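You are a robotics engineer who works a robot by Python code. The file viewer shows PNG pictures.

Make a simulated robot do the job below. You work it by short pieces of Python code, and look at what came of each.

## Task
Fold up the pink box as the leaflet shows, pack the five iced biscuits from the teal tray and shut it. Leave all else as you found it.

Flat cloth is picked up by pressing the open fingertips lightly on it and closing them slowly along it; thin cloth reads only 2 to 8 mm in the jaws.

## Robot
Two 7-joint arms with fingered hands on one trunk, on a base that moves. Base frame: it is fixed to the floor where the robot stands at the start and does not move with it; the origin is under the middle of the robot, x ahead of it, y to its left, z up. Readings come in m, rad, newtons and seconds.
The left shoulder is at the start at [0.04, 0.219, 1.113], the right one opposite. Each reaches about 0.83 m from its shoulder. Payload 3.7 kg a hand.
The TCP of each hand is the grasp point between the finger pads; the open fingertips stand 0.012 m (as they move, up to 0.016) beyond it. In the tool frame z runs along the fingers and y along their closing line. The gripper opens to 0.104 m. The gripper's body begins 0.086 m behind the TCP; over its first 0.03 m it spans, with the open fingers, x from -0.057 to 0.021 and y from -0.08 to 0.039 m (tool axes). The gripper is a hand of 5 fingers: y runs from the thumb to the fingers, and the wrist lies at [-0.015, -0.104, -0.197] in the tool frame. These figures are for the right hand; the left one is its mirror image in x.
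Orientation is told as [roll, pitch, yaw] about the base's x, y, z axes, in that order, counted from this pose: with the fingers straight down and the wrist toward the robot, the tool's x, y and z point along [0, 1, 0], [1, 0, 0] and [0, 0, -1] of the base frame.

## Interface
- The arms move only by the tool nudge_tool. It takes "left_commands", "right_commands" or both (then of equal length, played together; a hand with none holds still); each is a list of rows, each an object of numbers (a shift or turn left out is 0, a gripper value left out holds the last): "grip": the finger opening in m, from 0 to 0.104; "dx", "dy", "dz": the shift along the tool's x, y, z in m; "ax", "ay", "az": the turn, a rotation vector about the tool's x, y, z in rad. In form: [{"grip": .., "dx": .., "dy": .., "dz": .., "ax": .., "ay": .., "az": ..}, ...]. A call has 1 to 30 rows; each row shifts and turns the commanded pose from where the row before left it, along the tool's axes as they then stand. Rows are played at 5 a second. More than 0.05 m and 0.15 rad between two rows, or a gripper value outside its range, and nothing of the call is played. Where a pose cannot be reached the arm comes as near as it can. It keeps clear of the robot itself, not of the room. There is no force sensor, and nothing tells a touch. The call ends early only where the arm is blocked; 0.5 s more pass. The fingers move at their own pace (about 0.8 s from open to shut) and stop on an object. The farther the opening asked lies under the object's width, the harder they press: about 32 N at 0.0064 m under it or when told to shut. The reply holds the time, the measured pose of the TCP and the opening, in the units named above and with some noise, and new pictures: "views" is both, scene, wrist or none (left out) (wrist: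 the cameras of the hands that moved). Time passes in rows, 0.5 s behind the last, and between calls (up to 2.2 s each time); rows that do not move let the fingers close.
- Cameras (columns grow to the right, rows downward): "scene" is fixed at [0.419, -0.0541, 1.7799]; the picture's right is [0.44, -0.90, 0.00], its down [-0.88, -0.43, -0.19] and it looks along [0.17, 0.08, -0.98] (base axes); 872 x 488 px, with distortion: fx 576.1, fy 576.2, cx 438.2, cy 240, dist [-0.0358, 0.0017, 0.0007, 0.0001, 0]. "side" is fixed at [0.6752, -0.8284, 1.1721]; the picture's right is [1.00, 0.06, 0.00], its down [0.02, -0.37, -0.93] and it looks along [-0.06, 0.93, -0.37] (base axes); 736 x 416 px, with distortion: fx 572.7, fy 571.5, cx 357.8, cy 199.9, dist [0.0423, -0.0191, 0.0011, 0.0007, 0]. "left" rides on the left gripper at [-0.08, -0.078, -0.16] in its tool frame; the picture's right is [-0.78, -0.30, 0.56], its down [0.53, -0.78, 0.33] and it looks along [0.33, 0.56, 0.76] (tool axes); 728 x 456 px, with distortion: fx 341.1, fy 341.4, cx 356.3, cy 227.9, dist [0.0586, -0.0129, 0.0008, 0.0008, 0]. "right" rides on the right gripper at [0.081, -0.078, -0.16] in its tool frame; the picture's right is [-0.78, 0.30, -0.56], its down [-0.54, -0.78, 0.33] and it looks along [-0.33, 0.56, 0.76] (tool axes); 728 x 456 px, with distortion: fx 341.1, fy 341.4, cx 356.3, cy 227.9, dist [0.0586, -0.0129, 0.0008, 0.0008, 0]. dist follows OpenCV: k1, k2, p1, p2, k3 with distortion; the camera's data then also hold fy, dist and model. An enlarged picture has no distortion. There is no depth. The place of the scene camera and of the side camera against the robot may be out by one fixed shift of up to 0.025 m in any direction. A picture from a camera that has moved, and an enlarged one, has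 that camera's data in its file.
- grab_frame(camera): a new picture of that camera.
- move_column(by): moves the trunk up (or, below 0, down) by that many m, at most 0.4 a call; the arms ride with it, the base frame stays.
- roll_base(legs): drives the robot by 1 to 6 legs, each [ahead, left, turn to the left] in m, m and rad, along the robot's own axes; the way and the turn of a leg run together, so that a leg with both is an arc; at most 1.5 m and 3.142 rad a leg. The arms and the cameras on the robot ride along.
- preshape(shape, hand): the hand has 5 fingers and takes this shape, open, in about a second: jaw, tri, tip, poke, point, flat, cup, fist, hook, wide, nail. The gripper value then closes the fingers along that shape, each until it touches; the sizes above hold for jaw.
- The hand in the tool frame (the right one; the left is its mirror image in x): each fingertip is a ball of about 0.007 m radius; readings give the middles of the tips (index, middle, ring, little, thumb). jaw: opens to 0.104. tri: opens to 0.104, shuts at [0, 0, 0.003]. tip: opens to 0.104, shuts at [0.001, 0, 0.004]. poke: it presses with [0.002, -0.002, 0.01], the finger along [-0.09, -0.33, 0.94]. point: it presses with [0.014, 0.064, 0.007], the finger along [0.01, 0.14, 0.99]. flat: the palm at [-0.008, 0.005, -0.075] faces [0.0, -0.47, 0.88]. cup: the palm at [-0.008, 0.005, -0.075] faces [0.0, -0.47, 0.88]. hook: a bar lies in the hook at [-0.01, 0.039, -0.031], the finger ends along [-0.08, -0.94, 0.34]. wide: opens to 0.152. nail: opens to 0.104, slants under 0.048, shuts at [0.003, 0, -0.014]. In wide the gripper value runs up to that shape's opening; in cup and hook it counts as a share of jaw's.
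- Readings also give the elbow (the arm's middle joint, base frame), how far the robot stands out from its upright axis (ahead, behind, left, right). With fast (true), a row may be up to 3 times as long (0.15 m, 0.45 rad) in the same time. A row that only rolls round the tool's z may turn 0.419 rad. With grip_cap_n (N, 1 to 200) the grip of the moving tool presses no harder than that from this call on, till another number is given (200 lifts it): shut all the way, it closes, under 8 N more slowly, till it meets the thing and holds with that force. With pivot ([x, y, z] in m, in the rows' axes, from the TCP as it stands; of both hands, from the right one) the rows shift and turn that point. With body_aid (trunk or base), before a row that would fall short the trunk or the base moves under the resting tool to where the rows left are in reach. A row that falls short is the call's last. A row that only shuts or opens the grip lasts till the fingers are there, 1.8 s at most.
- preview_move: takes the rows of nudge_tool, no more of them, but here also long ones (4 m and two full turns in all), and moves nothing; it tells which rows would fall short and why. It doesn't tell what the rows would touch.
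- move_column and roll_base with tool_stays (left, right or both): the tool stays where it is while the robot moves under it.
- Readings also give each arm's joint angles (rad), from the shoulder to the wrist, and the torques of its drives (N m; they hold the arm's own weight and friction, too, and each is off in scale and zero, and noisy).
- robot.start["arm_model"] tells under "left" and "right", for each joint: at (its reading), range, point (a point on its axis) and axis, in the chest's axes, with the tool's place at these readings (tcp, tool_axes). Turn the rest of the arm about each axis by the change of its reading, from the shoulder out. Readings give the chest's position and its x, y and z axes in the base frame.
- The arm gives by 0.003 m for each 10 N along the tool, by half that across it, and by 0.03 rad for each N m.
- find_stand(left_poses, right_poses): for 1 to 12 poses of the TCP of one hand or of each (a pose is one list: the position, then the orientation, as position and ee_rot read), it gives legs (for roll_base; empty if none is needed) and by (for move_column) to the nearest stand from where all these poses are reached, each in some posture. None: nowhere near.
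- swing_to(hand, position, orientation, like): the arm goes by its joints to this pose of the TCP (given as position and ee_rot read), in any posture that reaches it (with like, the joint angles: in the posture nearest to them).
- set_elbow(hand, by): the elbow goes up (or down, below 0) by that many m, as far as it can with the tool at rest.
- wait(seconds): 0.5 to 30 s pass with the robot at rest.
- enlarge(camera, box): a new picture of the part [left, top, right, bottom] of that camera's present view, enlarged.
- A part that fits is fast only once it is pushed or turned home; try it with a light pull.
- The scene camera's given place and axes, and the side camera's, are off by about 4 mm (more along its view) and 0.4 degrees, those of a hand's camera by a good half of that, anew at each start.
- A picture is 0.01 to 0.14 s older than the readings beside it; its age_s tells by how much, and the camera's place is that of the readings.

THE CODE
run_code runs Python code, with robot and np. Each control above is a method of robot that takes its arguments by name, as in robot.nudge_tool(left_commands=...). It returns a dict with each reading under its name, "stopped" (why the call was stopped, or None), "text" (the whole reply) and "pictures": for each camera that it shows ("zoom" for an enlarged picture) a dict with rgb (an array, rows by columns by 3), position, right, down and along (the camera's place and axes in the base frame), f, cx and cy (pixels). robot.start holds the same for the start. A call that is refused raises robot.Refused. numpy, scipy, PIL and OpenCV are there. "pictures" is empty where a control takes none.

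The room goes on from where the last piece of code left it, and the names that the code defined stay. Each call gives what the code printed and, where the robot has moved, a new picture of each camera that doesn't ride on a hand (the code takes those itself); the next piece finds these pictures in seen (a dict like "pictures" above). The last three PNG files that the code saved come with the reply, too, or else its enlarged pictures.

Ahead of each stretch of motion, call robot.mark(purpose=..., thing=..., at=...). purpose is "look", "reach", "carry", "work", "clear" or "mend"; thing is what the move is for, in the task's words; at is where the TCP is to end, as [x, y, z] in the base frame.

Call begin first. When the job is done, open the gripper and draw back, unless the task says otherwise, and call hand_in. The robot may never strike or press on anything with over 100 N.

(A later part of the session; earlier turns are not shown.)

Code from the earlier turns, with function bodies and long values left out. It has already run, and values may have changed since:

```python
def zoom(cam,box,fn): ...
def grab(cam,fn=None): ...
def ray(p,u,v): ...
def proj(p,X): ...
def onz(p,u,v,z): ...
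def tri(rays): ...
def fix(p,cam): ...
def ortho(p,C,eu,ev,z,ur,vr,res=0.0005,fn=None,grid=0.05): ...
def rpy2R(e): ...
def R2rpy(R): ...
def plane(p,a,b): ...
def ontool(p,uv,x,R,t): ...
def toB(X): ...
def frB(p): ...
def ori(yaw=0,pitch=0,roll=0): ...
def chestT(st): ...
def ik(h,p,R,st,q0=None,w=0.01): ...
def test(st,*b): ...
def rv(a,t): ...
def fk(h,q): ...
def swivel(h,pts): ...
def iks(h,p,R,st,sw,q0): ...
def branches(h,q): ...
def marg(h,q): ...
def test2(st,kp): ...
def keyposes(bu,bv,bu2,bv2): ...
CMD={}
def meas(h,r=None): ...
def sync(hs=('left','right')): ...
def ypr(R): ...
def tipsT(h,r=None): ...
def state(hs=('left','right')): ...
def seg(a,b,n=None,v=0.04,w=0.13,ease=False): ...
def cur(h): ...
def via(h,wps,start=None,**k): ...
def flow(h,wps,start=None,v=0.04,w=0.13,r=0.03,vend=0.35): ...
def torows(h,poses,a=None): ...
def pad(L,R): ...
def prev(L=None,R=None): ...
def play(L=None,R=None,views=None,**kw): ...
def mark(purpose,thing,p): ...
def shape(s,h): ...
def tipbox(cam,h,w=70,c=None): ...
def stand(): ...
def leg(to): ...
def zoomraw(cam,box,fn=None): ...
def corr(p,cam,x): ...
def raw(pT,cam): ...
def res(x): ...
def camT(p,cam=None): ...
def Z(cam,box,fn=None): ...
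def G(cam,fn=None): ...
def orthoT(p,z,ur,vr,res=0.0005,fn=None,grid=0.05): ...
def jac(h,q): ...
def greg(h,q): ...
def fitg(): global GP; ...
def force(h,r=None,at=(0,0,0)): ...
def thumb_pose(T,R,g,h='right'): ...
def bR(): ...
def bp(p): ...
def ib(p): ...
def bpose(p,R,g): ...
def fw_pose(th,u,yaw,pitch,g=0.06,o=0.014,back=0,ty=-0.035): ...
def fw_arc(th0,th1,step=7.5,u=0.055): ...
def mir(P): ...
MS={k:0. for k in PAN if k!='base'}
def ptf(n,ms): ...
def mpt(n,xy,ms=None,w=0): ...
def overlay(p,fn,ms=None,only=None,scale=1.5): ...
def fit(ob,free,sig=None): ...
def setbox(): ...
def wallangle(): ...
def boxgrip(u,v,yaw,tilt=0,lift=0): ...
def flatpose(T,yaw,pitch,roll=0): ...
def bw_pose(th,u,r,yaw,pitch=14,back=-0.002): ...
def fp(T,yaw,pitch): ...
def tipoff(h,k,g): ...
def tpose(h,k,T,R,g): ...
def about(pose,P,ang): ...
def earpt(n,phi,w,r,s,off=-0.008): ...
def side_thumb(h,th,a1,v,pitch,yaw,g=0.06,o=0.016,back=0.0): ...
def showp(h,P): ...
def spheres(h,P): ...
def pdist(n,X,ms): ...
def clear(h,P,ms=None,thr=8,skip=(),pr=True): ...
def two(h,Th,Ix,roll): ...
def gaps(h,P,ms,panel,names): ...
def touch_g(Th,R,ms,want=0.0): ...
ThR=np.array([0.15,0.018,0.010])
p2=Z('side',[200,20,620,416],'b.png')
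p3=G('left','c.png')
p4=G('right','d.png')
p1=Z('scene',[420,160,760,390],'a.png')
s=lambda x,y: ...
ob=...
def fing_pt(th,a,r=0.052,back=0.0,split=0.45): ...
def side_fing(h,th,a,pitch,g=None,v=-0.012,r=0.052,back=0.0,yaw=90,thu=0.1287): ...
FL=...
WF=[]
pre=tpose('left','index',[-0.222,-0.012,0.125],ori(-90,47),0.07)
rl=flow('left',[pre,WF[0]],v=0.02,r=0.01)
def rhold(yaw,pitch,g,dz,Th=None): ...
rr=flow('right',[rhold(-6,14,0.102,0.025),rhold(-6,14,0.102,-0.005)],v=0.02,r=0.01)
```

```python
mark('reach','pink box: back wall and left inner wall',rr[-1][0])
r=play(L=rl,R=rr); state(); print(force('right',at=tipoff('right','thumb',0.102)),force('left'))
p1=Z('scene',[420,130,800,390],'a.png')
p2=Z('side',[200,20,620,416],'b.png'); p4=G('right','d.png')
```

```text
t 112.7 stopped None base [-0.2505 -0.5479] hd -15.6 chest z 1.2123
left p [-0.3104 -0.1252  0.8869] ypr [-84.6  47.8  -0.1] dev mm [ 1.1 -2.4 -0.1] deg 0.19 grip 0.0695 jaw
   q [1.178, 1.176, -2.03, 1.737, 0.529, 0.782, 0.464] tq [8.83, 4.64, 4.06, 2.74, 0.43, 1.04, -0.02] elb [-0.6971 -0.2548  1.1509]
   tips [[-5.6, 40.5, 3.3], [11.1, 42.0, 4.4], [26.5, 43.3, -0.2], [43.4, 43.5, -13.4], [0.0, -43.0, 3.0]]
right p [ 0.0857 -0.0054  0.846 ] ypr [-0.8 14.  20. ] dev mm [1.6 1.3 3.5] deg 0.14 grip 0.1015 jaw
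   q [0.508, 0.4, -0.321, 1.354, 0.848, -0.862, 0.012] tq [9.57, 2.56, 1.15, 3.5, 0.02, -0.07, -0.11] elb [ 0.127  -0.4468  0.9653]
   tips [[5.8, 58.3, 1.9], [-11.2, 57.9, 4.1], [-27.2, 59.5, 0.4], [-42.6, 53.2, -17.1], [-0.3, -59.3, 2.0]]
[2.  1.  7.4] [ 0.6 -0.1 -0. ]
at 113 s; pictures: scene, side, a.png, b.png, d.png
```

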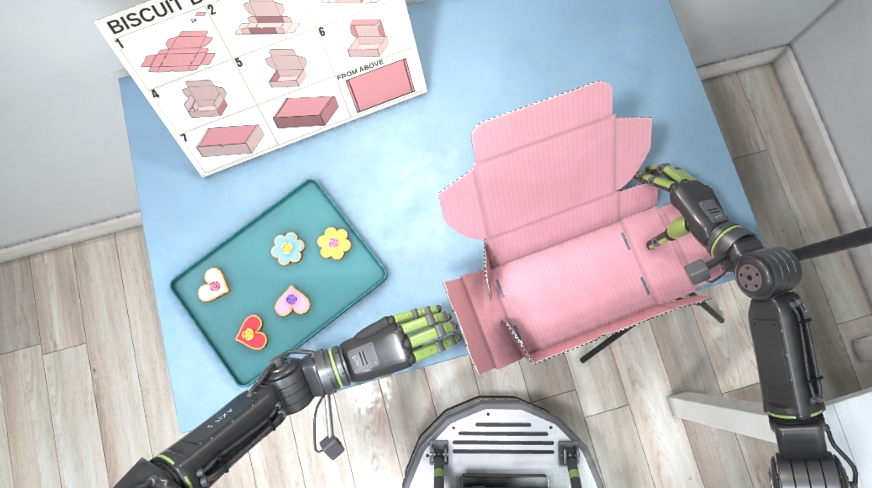

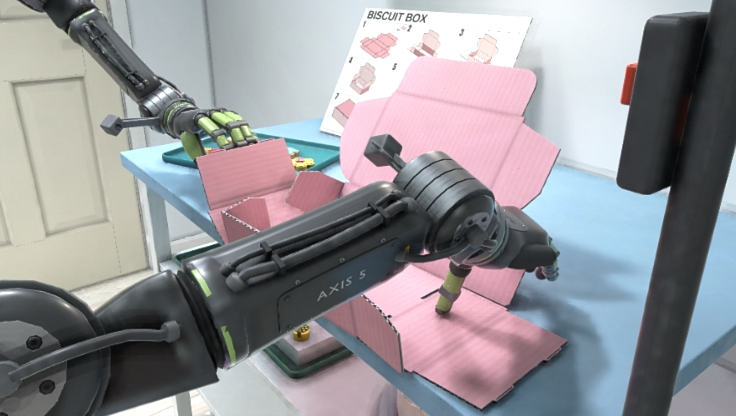

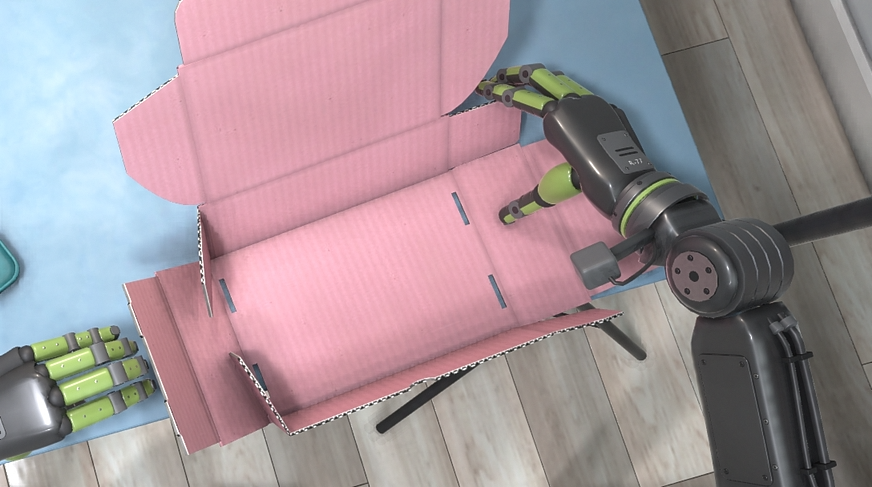

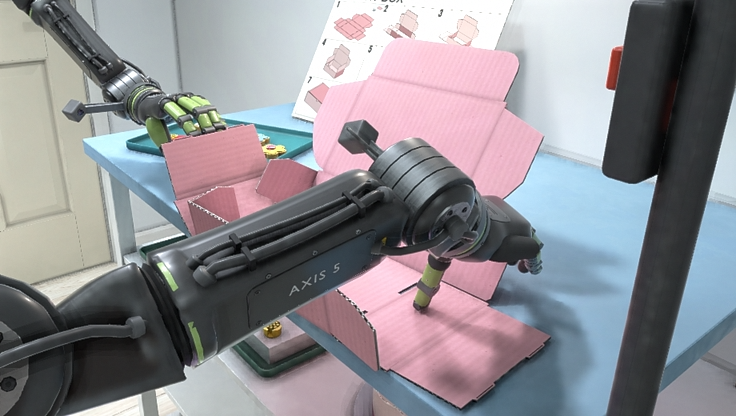

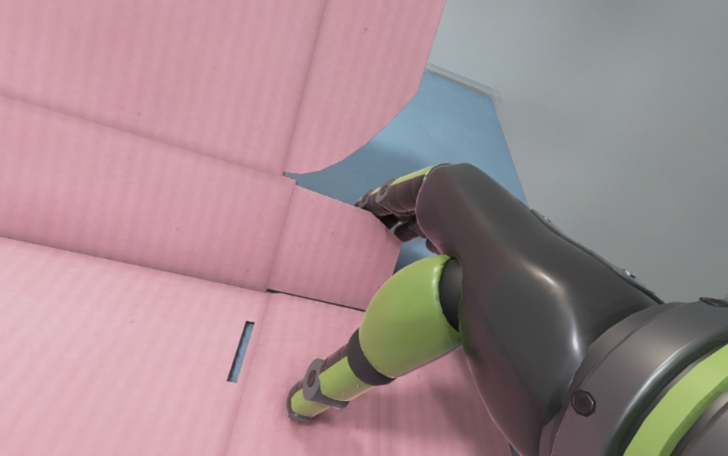

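```python
KR=[(-2,15,0.098,-0.008),(1,17,0.093,-0.009),(3,19,0.088,-0.009),(5,20.5,0.083,-0.009),(6.5,22,0.078,-0.009),(8,23.5,0.073,-0.009),(9,25,0.068,-0.009),(10,26,0.063,-0.009)]
rr=[rhold(*k) for k in KR]
mark('work','pink box: back wall upright',rr[-1][0])
r=play(R=rr); state(('right',)); print(force('right',at=tipoff('right','thumb',0.063)))
p1=Z('scene',[420,130,800,390],'a.png')
p2=Z('side',[200,20,620,416],'b.png'); p4=G('right','d.png')
```

```text
t 114.7 stopped None base [-0.2505 -0.5478] hd -15.6 chest z 1.2127
right p [ 0.0773 -0.0252  0.8483] ypr [15.5 26.5 19.9] dev mm [2.  3.1 7.3] deg 0.48 grip 0.0655 jaw
   q [0.417, 0.445, -0.265, 1.34, 1.307, -0.766, -0.515] tq [3.88, 4.92, 0.35, 0.5, -1.04, -1.3, -0.45] elb [ 0.1274 -0.4743  0.9581]
   tips [[5.9, 39.4, 3.6], [-11.0, 37.3, 3.7], [-27.5, 38.4, 0.3], [-43.4, 40.6, -11.2], [3.5, -34.7, 3.4]]
[-0.4  4.8 13.4]
at 115 s; pictures: scene, side, a.png, b.png, d.png
```

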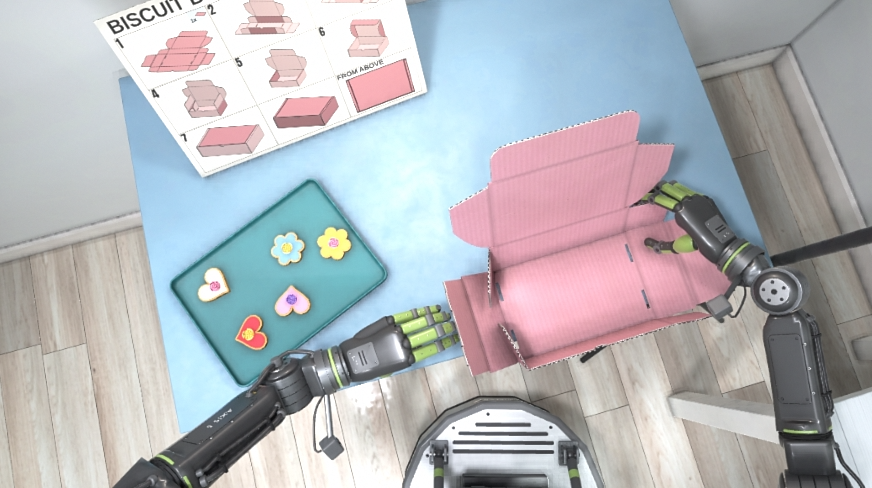

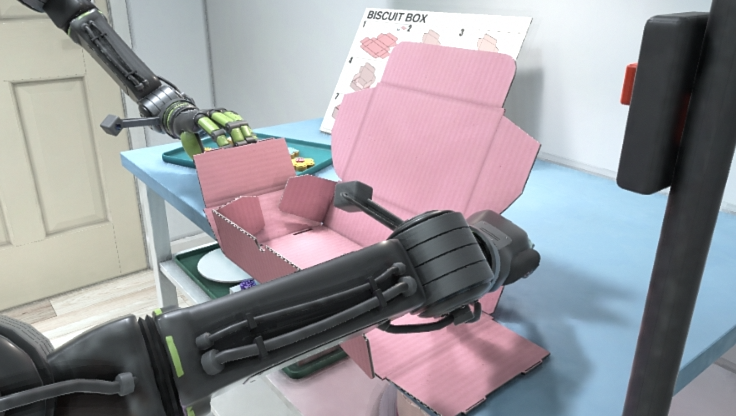

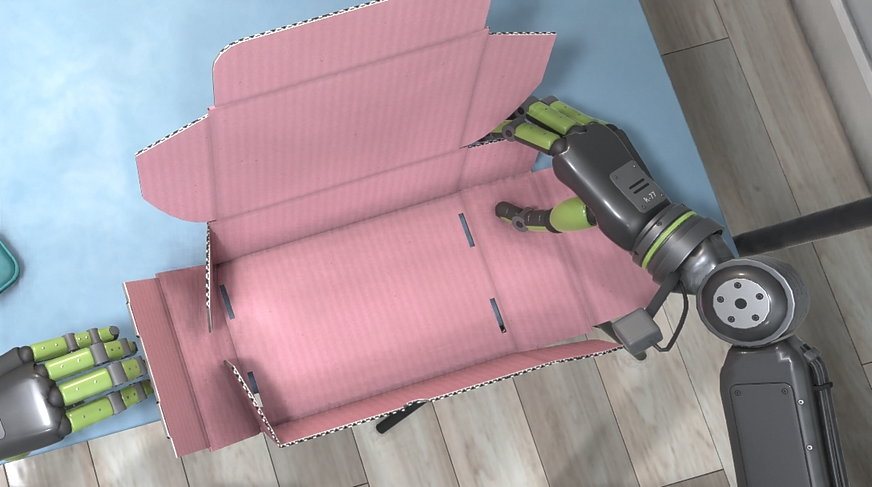

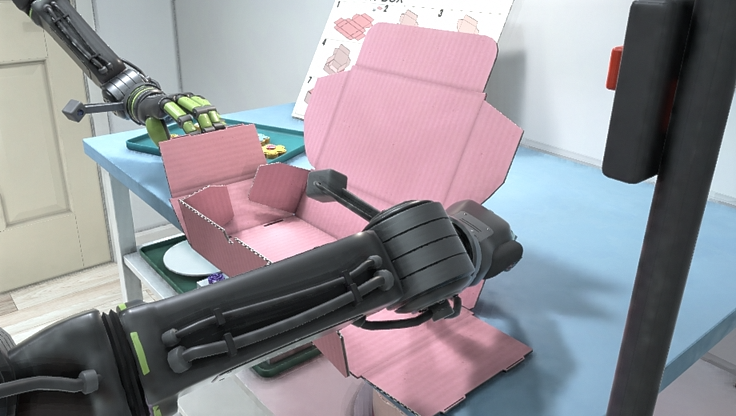

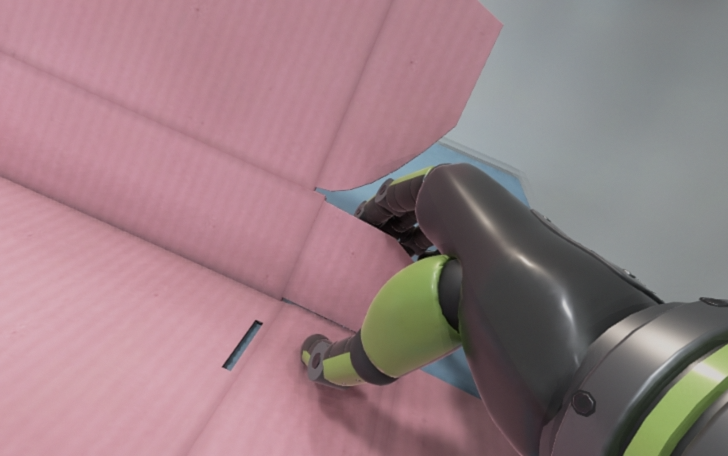

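```python
ob=[(p1,(466,230),'base',(114,40),1.5),(p1,(498,315),'base',(114,-40),1.5),(p1,(226,302),'base',(-114,40),1.5),
    (p1,(280,443),'front',(-117.5,-145)),(p1,(136,155),'flapL',(-169,267),0),(p1,(556,33),'flapR',(169,267),0),(p1,(209,222),'back',(-117.5,145)),(p1,(466,147),'back',(113,145)),
    (p1,(125,282),'innerL',(-263,70.5),1),(p1,(176,456),'innerL',(-263,-70.5),1),(p1,(157,273),'sideL',(-189,78),1),(p1,(227,361),'earFL',(-189,-83)),(p1,(211,329),'earBL',(-189,83)),
    (p2,(523,131),'flapR',(169,267),1.5),(p2,(532,348),'innerR',(263,70.5),1.5),(p4,(243,346),'base',(114,40),1.5),(p4,(315,188),'lid',(109,146),1.5),(p4,(503,28),'flapR',(169,267),1.5)]
fit(ob,['u','v','yaw','sideL','innerL','front','back','lid','earFL','earBL']); setbox()
overlay(p1,'a.png'); overlay(p4,'b.png',only=['base','back','earBR','flapR','sideR'])
print(np.round([ib(t) for t in tipsT('right')],4))
print(ib(meas('right')[0]), ib(CMD['right'][0]))
```

```text
{'u': -73.1, 'v': -108.1, 'yaw': 1.2, 'sideL': 42.1, 'innerL': 24.2, 'front': 81.7, 'back': 64.0, 'lid': 1.8, 'earFL': 77.5, 'earBL': 71.5} res mm [1.9 1.  1.5 1.  2.4 2.2 1.2 2.3 0.5 1.6 0.1 2.4 2.2 1.2 3.5 0.8 1.6 5.5]
[[0.1424 0.1152 0.0423]
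 [0.158  0.1172 0.0356]
 [0.1743 0.1208 0.0333]
 [0.1933 0.1224 0.0385]
 [0.1501 0.0486 0.0106]]
[0.1521 0.0796 0.0268] [0.1501 0.0766 0.0195]
at 115 s; pictures: a.png, b.png
```

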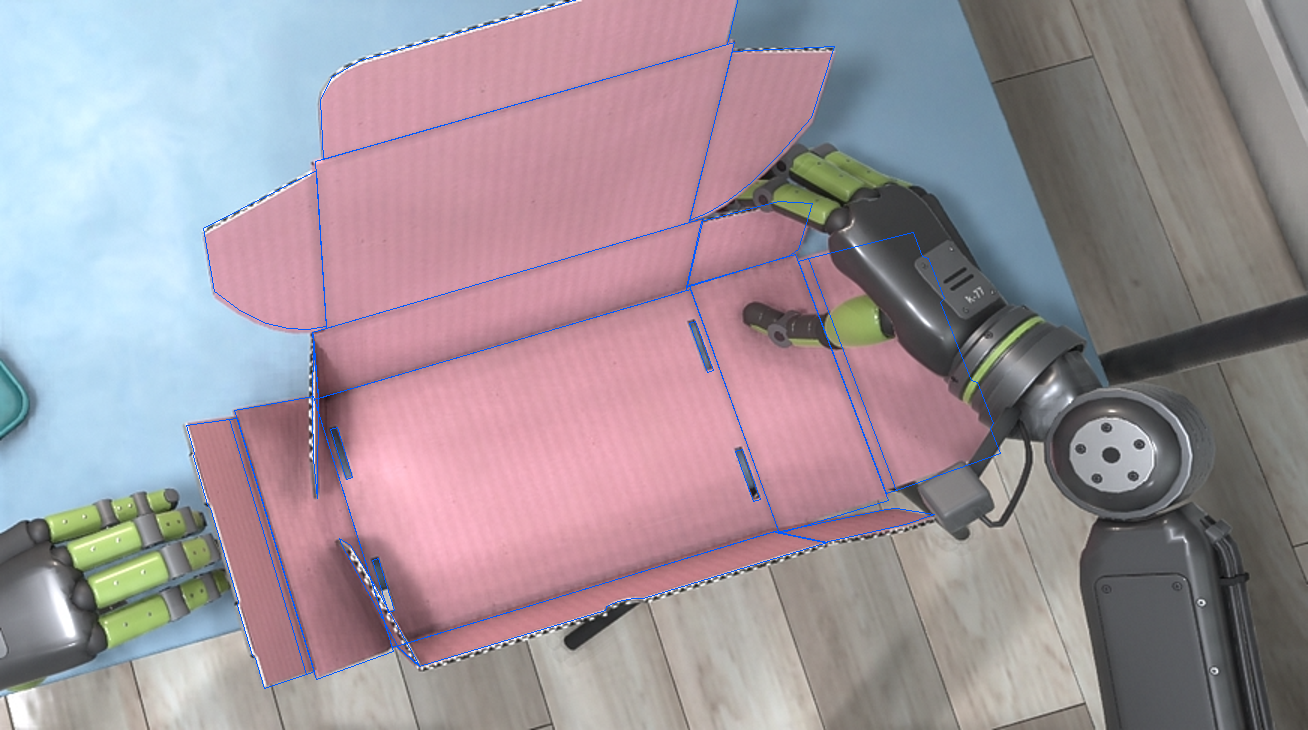

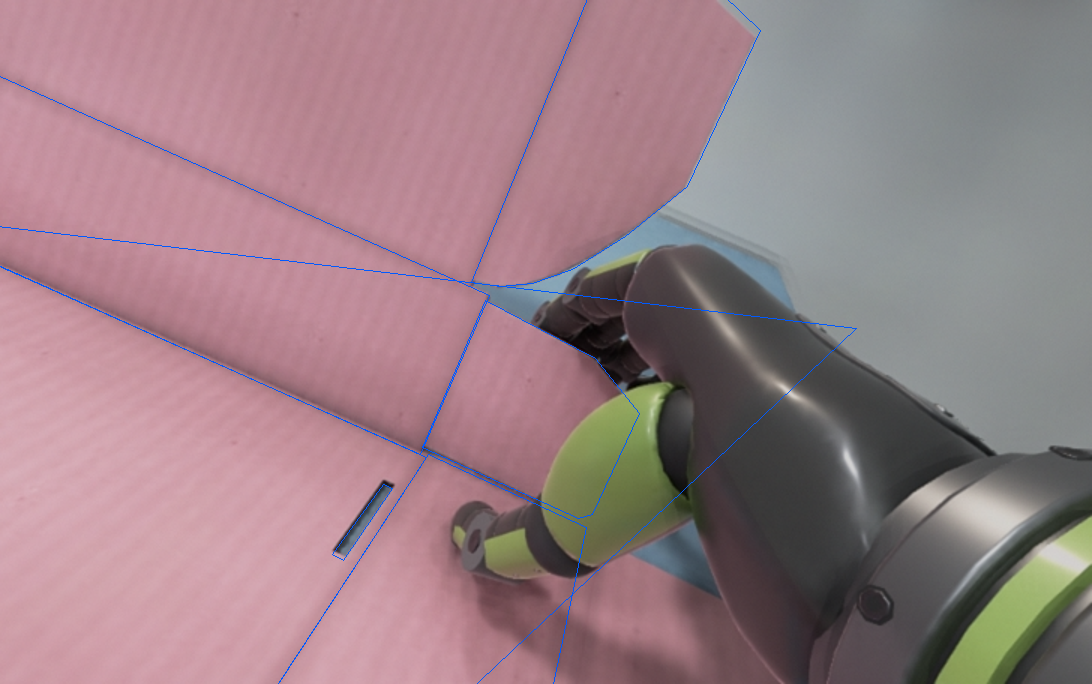

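```python
pm,Rm=meas('right')
for g in (0.063,0.05,0.04,0.03,0.025,0.02,0.015,0.01,0.005):
    P=(pm.copy(),Rm,g); th=ib(pm+Rm@tipoff('right','thumb',g))
    if th[1]>0.0675: P=(pm-bR()@np.array([0,th[1]-0.0675,0]),Rm,g)
    best=None
    for w in np.arange(55,100,0.5):
        ms=dict(MS); ms.update(back=w,earBR=2)
        if gaps('right',P,ms,'earBR',['index'])['index']>=0: best=w; break
    ms.update(back=best or 90)
    print('g',g,'thumb',np.round(th*1e3),'wall',best,gaps('right',P,ms,'earBR',['middle','ring','little','thumb','palm']),[x for x in clear('right',P,ms,thr=10,pr=False) if 'thumb1' not in x and 'earBR' not in x])
```

```text
g 0.063 thumb [154.  46.   8.] wall 62.0 {'middle': np.float64(3.7), 'ring': np.float64(10.1), 'little': np.float64(16.1), 'thumb': np.float64(22.0), 'palm': np.float64(39.8)} ['flapR:index2 8']
g 0.05 thumb [153.  51.  11.] wall 67.5 {'middle': np.float64(4.9), 'ring': np.float64(10.8), 'little': np.float64(15.6), 'thumb': np.float64(16.3), 'palm': np.float64(36.7)} ['flapR:index2 9']
g 0.04 thumb [153.  56.  13.] wall 70.5 {'middle': np.float64(5.0), 'ring': np.float64(10.6), 'little': np.float64(14.7), 'thumb': np.float64(12.4), 'palm': np.float64(35.0)} []
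g 0.03 thumb [153.  60.  15.] wall 73.0 {'middle': np.float64(4.8), 'ring': np.float64(9.9), 'little': np.float64(13.7), 'thumb': np.float64(8.5), 'palm': np.float64(33.7)} []
g 0.025 thumb [152.  63.  16.] wall 74.5 {'middle': np.float64(5.1), 'ring': np.float64(9.8), 'little': np.float64(13.5), 'thumb': np.float64(6.4), 'palm': np.float64(33.0)} []
g 0.02 thumb [152.  65.  17.] wall 76.0 {'middle': np.float64(5.4), 'ring': np.float64(9.8), 'little': np.float64(13.4), 'thumb': np.float64(4.2), 'palm': np.float64(32.4)} []
g 0.015 thumb [152.  67.  18.] wall 77.5 {'middle': np.float64(5.8), 'ring': np.float64(9.8), 'little': np.float64(12.5), 'thumb': np.float64(1.9), 'palm': np.float64(31.9)} []
g 0.01 thumb [152.  70.  19.] wall 80.5 {'middle': np.float64(5.6), 'ring': np.float64(9.2), 'little': np.float64(10.3), 'thumb': np.float64(1.1), 'palm': np.float64(31.4)} []
g 0.005 thumb [152.  72.  20.] wall 89.0 {'middle': np.float64(4.7), 'ring': np.float64(8.5), 'little': np.float64(10.1), 'thumb': np.float64(-1.4), 'palm': np.float64(29.1)} ['flapR:palm 9']
at 115 s; pictures: none, as the robot has not moved
```

```python
def wallfor(P,ear=2):
    for w in np.arange(55,100,0.5):
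        ms=dict(MS); ms.update(back=w,earBR=ear)
        if gaps('right',P,ms,'earBR',['index'])['index']>=0: return ms
    return ms
for g in (0.05,0.04,0.03,0.025,0.02,0.015,0.01):
    P=(pm-[0,0,(0.063-g)/2*0.41],Rm,g); th=ib(P[0]+Rm@tipoff('right','thumb',g))
    if th[1]>0.0675: P=(P[0]-bR()@np.array([0,th[1]-0.0675,0]),Rm,g)
    ms=wallfor(P)
    print('g',g,'thumb',np.round(th*1e3),'wall',ms['back'],gaps('right',P,ms,'earBR',['middle','ring','little','thumb','palm']),[x for x in clear('right',P,ms,thr=10,pr=False) if 'thumb1' not in x and 'earBR' not in x])
```

```text
g 0.05 thumb [153.  51.   8.] wall 67.5 {'middle': np.float64(4.6), 'ring': np.float64(10.4), 'little': np.float64(15.2), 'thumb': np.float64(15.8), 'palm': np.float64(34.3)} []
g 0.04 thumb [153.  56.   8.] wall 71.0 {'middle': np.float64(5.8), 'ring': np.float64(10.6), 'little': np.float64(15.0), 'thumb': np.float64(11.1), 'palm': np.float64(30.6)} []
g 0.03 thumb [153.  60.   8.] wall 73.0 {'middle': np.float64(4.1), 'ring': np.float64(9.2), 'little': np.float64(14.2), 'thumb': np.float64(6.6), 'palm': np.float64(27.8)} []
g 0.025 thumb [152.  63.   8.] wall 74.5 {'middle': np.float64(3.3), 'ring': np.float64(8.6), 'little': np.float64(14.4), 'thumb': np.float64(4.3), 'palm': np.float64(26.2)} []
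g 0.02 thumb [152.  65.   8.] wall 77.0 {'middle': np.float64(3.6), 'ring': np.float64(8.8), 'little': np.float64(15.4), 'thumb': np.float64(2.0), 'palm': np.float64(24.3)} []
g 0.015 thumb [152.  67.   8.] wall 80.0 {'middle': np.float64(4.8), 'ring': np.float64(9.6), 'little': np.float64(15.5), 'thumb': np.float64(-0.5), 'palm': np.float64(22.4)} []
g 0.01 thumb [152.  70.   8.] wall 83.5 {'middle': np.float64(5.0), 'ring': np.float64(9.3), 'little': np.float64(12.9), 'thumb': np.float64(-1.0), 'palm': np.float64(20.5)} []
at 115 s; pictures: none, as the robot has not moved
```

```python
c=cur('right'); rr=[]
gs=[0.063,0.054,0.045,0.036,0.027,0.019,0.012]
for i,g in enumerate(gs):
    gn=gs[min(i+1,len(gs)-1)]
    rr.append((c[0]-[0,0,(0.063-gn)/2*0.41],c[1],g))
r=play(R=rr); state(('right',)); print(force('right',at=tipoff('right','thumb',0.012)),force('left'))
p1=Z('scene',[420,130,800,390],'a.png')
p2=Z('side',[200,20,620,416],'b.png'); p4=G('right','d.png')
```

```text
t 116.6 stopped None base [-0.2505 -0.5479] hd -15.7 chest z 1.2134
right p [ 0.0781 -0.03    0.8366] ypr [15.2 26.2 19.9] dev mm [ 2.8 -1.8  6. ] deg 0.35 grip 0.0265 jaw
   q [0.407, 0.435, -0.264, 1.312, 1.325, -0.757, -0.557] tq [6.15, 3.31, 0.23, 1.95, -0.63, -0.33, -0.23] elb [ 0.1295 -0.4768  0.953 ]
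   tips [[5.7, 20.7, 3.7], [-10.5, 20.6, 4.6], [-27.3, 17.1, 0.2], [-43.2, 19.4, -12.4], [2.5, -10.1, 0.0]]
[ 1.8 -2.3 11.9] [0.3 0.4 0. ]
at 117 s; pictures: scene, side, a.png, b.png, d.png
```

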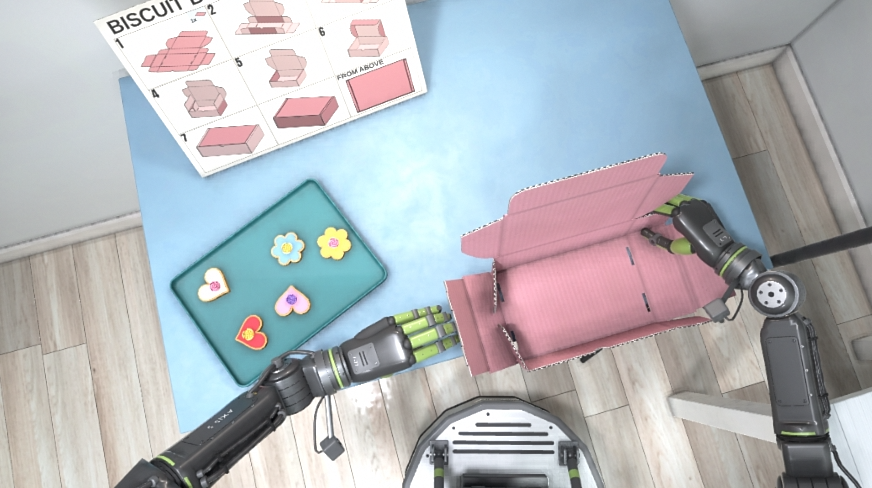

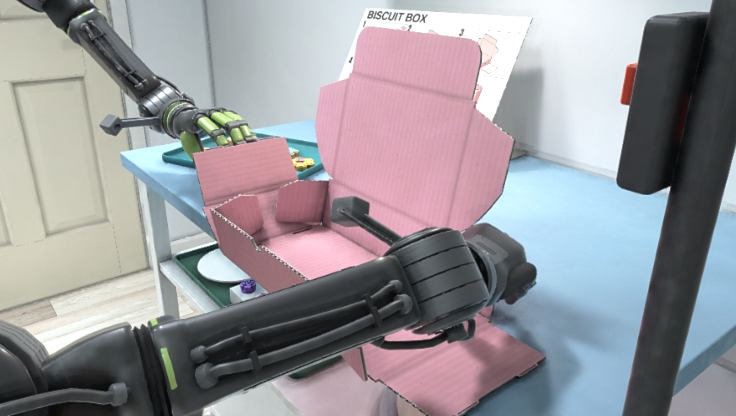

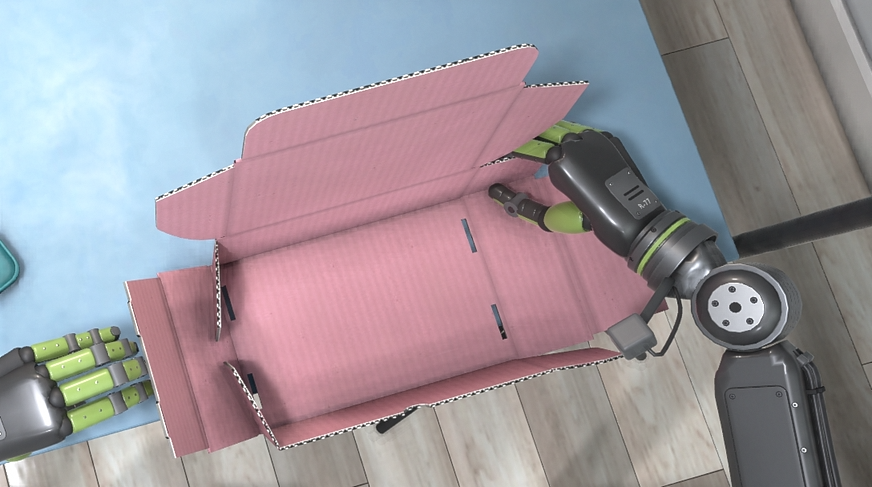

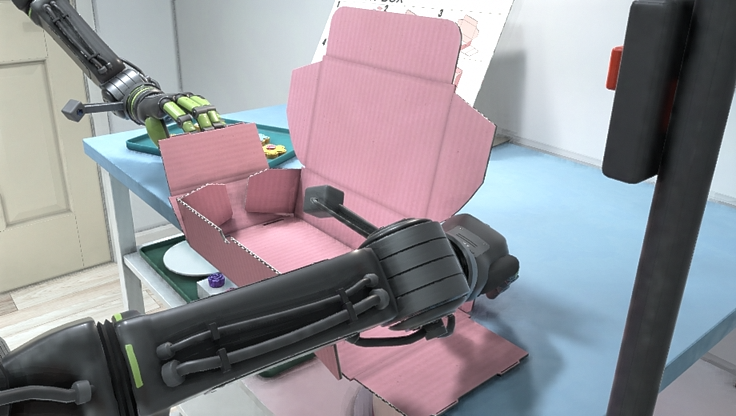

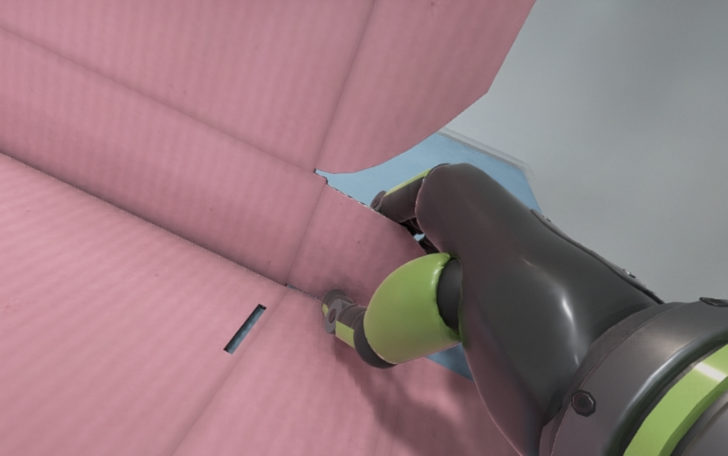

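```python
MS['back']=78
ob=[(p1,(468,236),'base',(114,40),1.5),(p1,(500,321),'base',(114,-40),1.5),(p1,(228,303),'base',(-114,40),1.5),
    (p1,(281,447),'front',(-117.5,-145)),(p1,(156,201),'flapL',(-169,267),0),(p1,(588,82),'flapR',(169,267),0),(p1,(218,240),'back',(-117.5,145)),(p1,(482,166),'back',(113,145)),
    (p1,(125,281),'innerL',(-263,70.5),1),(p1,(176,457),'innerL',(-263,-70.5),1),(p1,(157,273),'sideL',(-189,78),1),(p1,(226,362),'earFL',(-189,-83)),(p1,(218,339),'earBL',(-189,83)),
    (p2,(496,125),'flapR',(169,267),1.5),(p2,(528,354),'innerR',(263,70.5),1.5),(p4,(245,329),'base',(114,40),1.5),(p4,(315,171),'lid',(109,146),1.5)]
fit(ob,['u','v','yaw','sideL','innerL','front','back','lid','earFL','earBL']); setbox()
overlay(p1,'a.png'); overlay(p2,'b.png')
print(np.round([ib(t) for t in tipsT('right')],4)); print(np.round([ib(t) for t in tipsT('left')],4))
```

```text
{'u': -72.4, 'v': -110.8, 'yaw': 0.3, 'sideL': 39.9, 'innerL': 27.6, 'front': 79.7, 'back': 78.7, 'lid': 0.1, 'earFL': 76.1, 'earBL': 75.0} res mm [2.7 0.3 1.3 1.5 0.2 1.5 1.1 5.  0.8 0.6 0.1 1.5 1.9 0.5 2.6 1.  2.1]
[[0.1424 0.0987 0.0225]
 [0.1567 0.1028 0.0162]
 [0.1741 0.1022 0.0128]
 [0.1935 0.1037 0.0189]
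 [0.1494 0.0703 0.0117]]
[[-0.2082 -0.0169  0.0936]
 [-0.2078 -0.0001  0.094 ]
 [-0.2117  0.0151  0.098 ]
 [-0.2229  0.031   0.107 ]
 [-0.2647 -0.0164  0.0319]]
at 117 s; pictures: a.png, b.png
```

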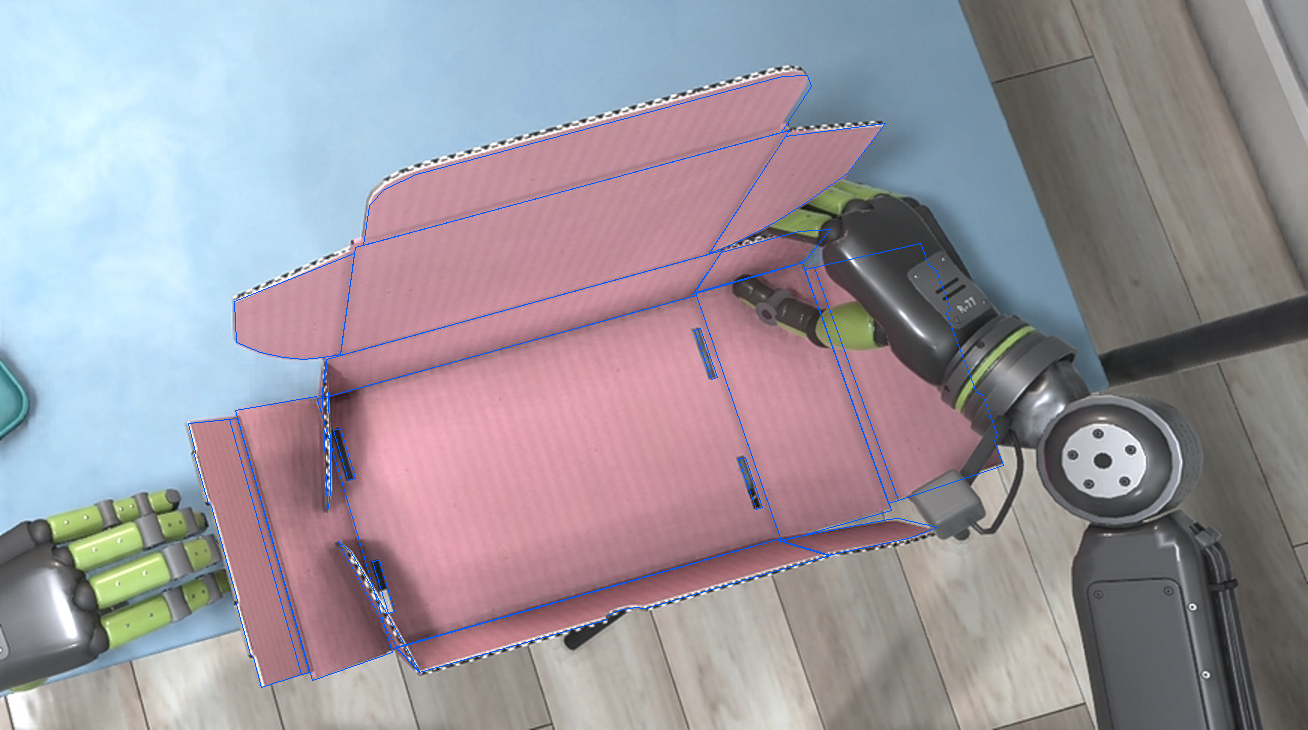

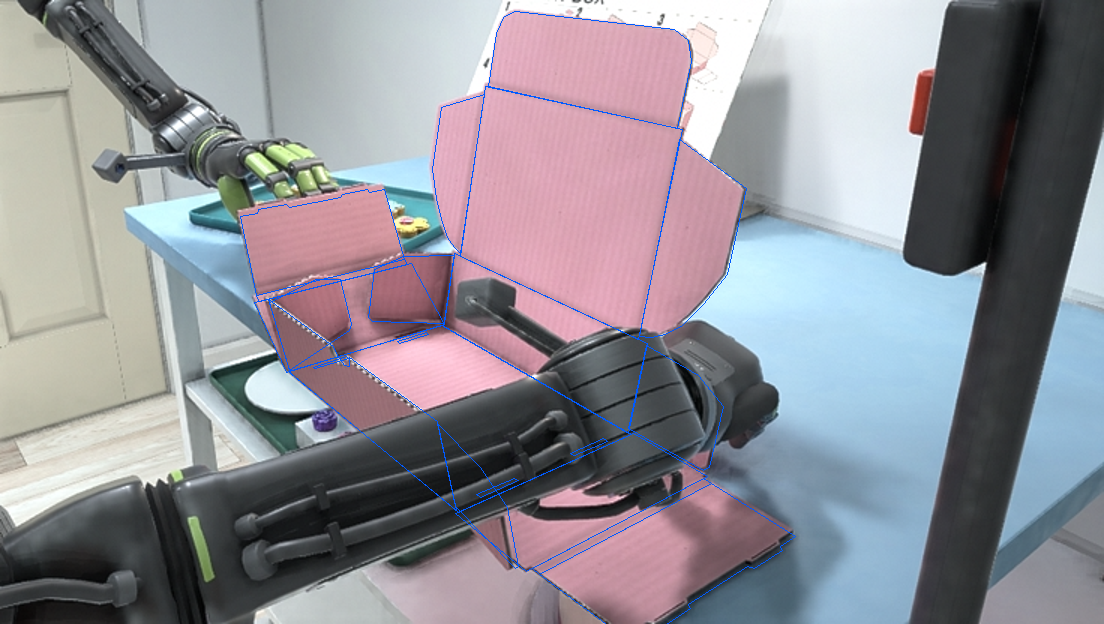

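```python
FL=[(55,27,47,0.07,0),(72,28,46,0.07,0),(90,32,45,0.07,0),(90,55,43,0.07,0),(90,75,39,0.07,0),(90,90,35,0.066,0)]
WF=[side_fing('left',th,a,pt,g,back=bk) for th,a,pt,g,bk in FL]
for P in WF: showp('left',P)
rl=flow('left',WF,v=0.02,r=0.008)
rl=[(p,R,0.07) for p,R,g in rl[:-1]]+[rl[-1]]
print(len(rl))
mark('work','pink box: left side wall up and inner wall over',side_fing('left',90,180,0)[0])
r=play(L=rl); state(); print(force('right',at=tipoff('right','thumb',0.012)),force('left'))
p1=Z('scene',[420,130,800,390],'a.png')
p2=Z('side',[200,60,480,300],'b.png'); p3=G('left','c.png')
```

```text
tcp [-210.   -6.   86.] thumb [-236.   -6.   53.] index [-178.  -12.  114.] little [-188.   36.  127.] wrist [-425.    9.  144.]
tcp [-174.   -6.   99.] thumb [-201.   -6.   66.] index [-141.  -12.  126.] little [-151.   36.  139.] wrist [-387.    9.  161.]
tcp [-131.   -6.   98.] thumb [-159.   -6.   66.] index [-98. -12. 125.] little [-107.   36.  139.] wrist [-344.    9.  164.]
tcp [-113.   -6.   87.] thumb [-142.   -6.   56.] index [-80. -12. 113.] little [-88.  36. 127.] wrist [-324.    9.  160.]
tcp [-104.   -6.   74.] thumb [-135.   -6.   45.] index [-68. -12.  98.] little [-76.  36. 112.] wrist [-309.    9.  162.]
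tcp [-99.  -6.  64.] thumb [-130.   -6.   39.] index [-64. -12.  84.] little [-71.  36.  99.] wrist [-297.    9.  166.]
10
t 119.1 stopped None base [-0.2506 -0.5478] hd -15.6 chest z 1.2133
left p [-0.1697 -0.1198  0.8864] ypr [-89.7  35.2   0. ] dev mm [ 1.7 -2.5  0.8] deg 0.24 grip 0.0659 jaw
   q [1.314, 0.82, -1.995, 1.763, 0.51, 0.307, 0.637] tq [11.09, 0.46, 4.15, 2.29, 0.07, 0.52, -0.05] elb [-0.6042 -0.1785  1.1447]
   tips [[-6.3, 39.9, 3.9], [10.9, 40.2, 3.6], [26.9, 41.6, -0.4], [42.8, 42.0, -11.9], [-0.2, -39.5, 3.1]]
right p [ 0.0778 -0.029   0.8349] ypr [15.5 26.1 19.8] dev mm [ 2.5 -0.7  4.3] deg 0.22 grip 0.0223 jaw
   q [0.408, 0.435, -0.267, 1.311, 1.321, -0.759, -0.555] tq [6.77, 4.29, 1.09, 1.46, -0.71, -0.19, -0.27] elb [ 0.1287 -0.4763  0.9552]
   tips [[7.7, 15.9, 2.5], [-10.8, 15.8, 2.2], [-26.9, 14.9, -0.5], [-42.2, 16.6, -12.0], [1.5, -7.0, 0.5]]
[ 0.  -1.4 11. ] [-3.2  0.3  4.4]
at 120 s; pictures: scene, side, a.png, b.png, c.png
```

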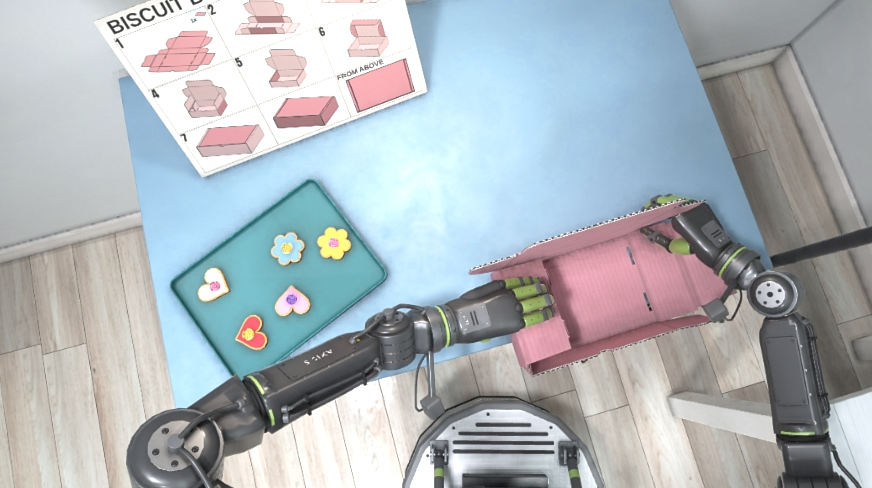

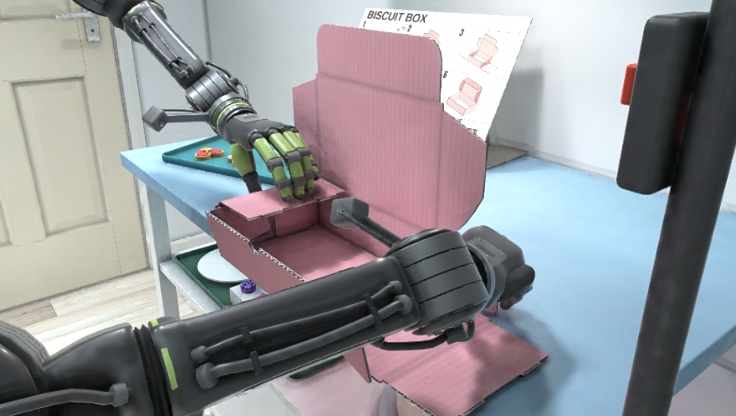

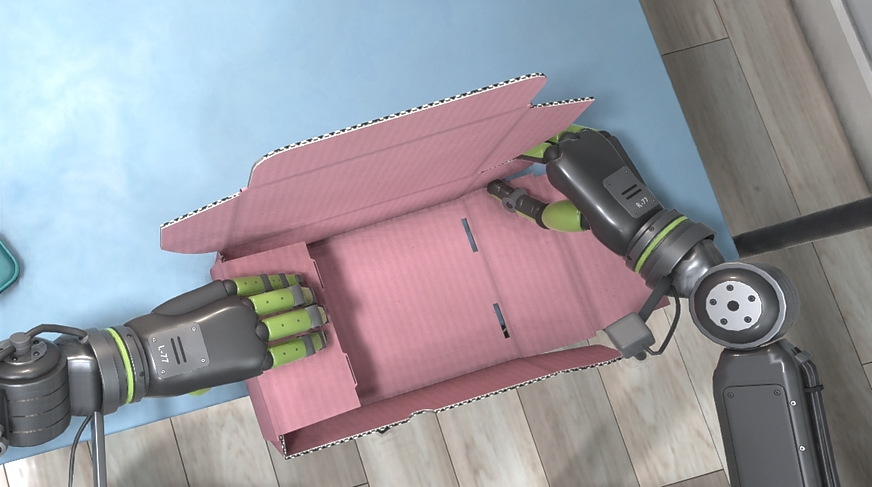

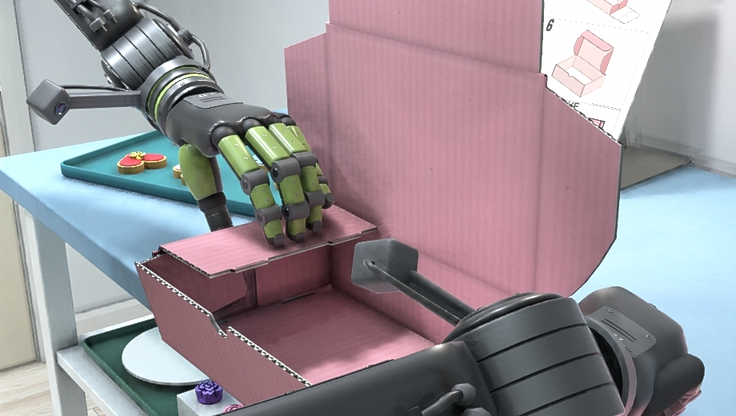

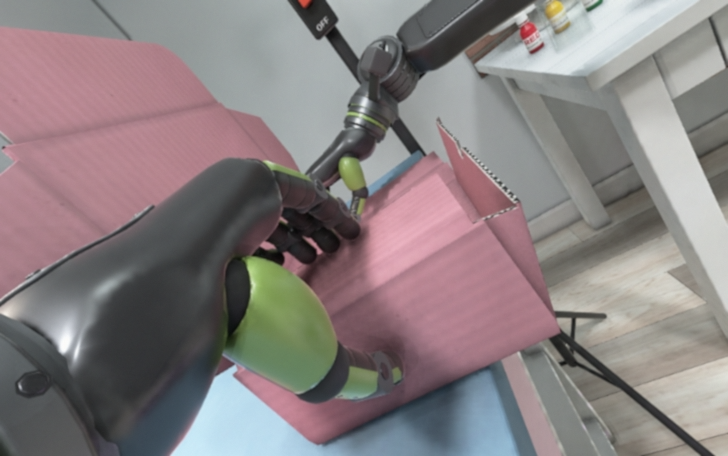

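```python
MS.update(back=85,sideL=90,spineL=30,innerL=60,earFL=90,earBL=90)
p5=Z('side',[235,150,375,290],'b.png')
p6=Z('scene',[480,250,620,390],'c.png')
ob=[(p1,(469,235),'base',(114,40),1.5),(p1,(501,320),'base',(114,-40),1.5),
    (p1,(287,456),'front',(-117.5,-145)),(p1,(161,226),'flapL',(-169,267),0),(p1,(594,99),'flapR',(169,267),0),
    (p1,(304,242),'innerL',(-263,70.5),-1.5),(p1,(360,407),'innerL',(-263,-70.5),-1.5),(p2,(378,227),'innerL',(-263,70.5),-1.5),(p2,(212,275),'innerL',(-263,-70.5),-1.5),(p2,(136,263),'front',(-117.5,-145)),
    (p3,(558,333),'base',(-120,-77),-1.5),(p3,(320,444),'base',(-120,77),-1.5)]
fit(ob,['u','v','yaw','sideL','spineL','innerL','front','back']); setbox()
overlay(p2,'a.png')
print(np.round([ib(t) for t in tipsT('left')],4))
```

```text
{'u': -71.7, 'v': -112.0, 'yaw': 1.4, 'sideL': 90.2, 'spineL': 29.8, 'innerL': 59.8, 'front': 75.7, 'back': 83.4} res mm [1.3 0.7 1.8 0.7 1.8 1.6 1.7 1.3 0.6 1.5 4.3 2.1]
[[-0.0634 -0.0123  0.0847]
 [-0.063   0.0049  0.0852]
 [-0.0639  0.0209  0.0893]
 [-0.0699  0.0369  0.0989]
 [-0.1286 -0.0049  0.0396]]
at 120 s; pictures: b.png, c.png, a.png
```

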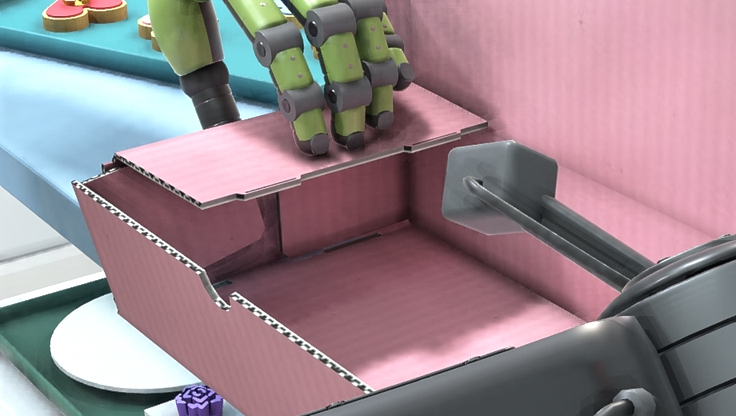

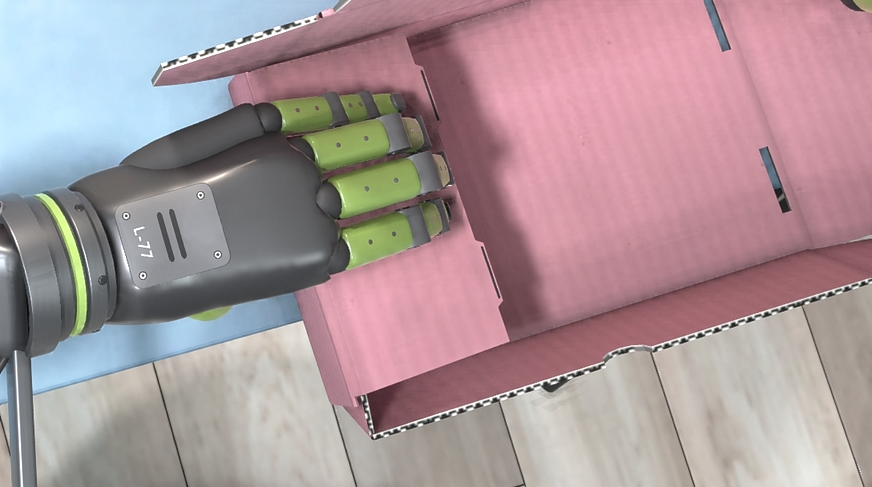

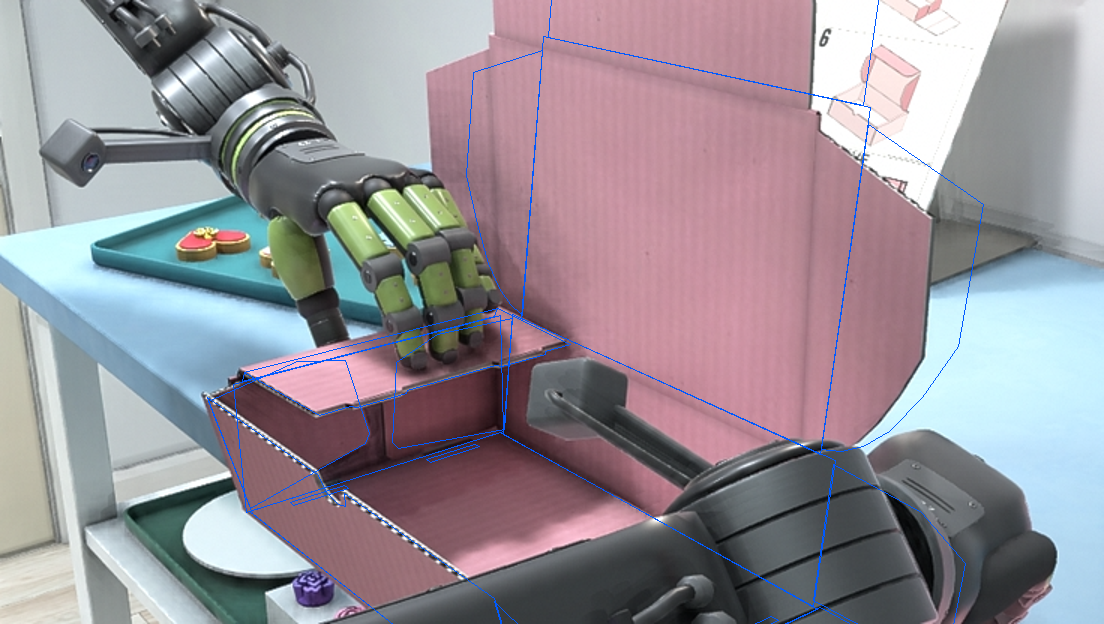

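```python
p1=Z('scene',[420,130,800,390],'a.png'); p2=Z('side',[200,60,480,300],'b.png'); p4=G('right','d.png')
r=robot.grab_frame(camera='right'); print(r['text'][:300]); print(list(r.keys()))
```

```text
taken
['stopped', 'text', 'taken', 'pictures']
at 120 s; pictures: a.png, b.png, d.png
```

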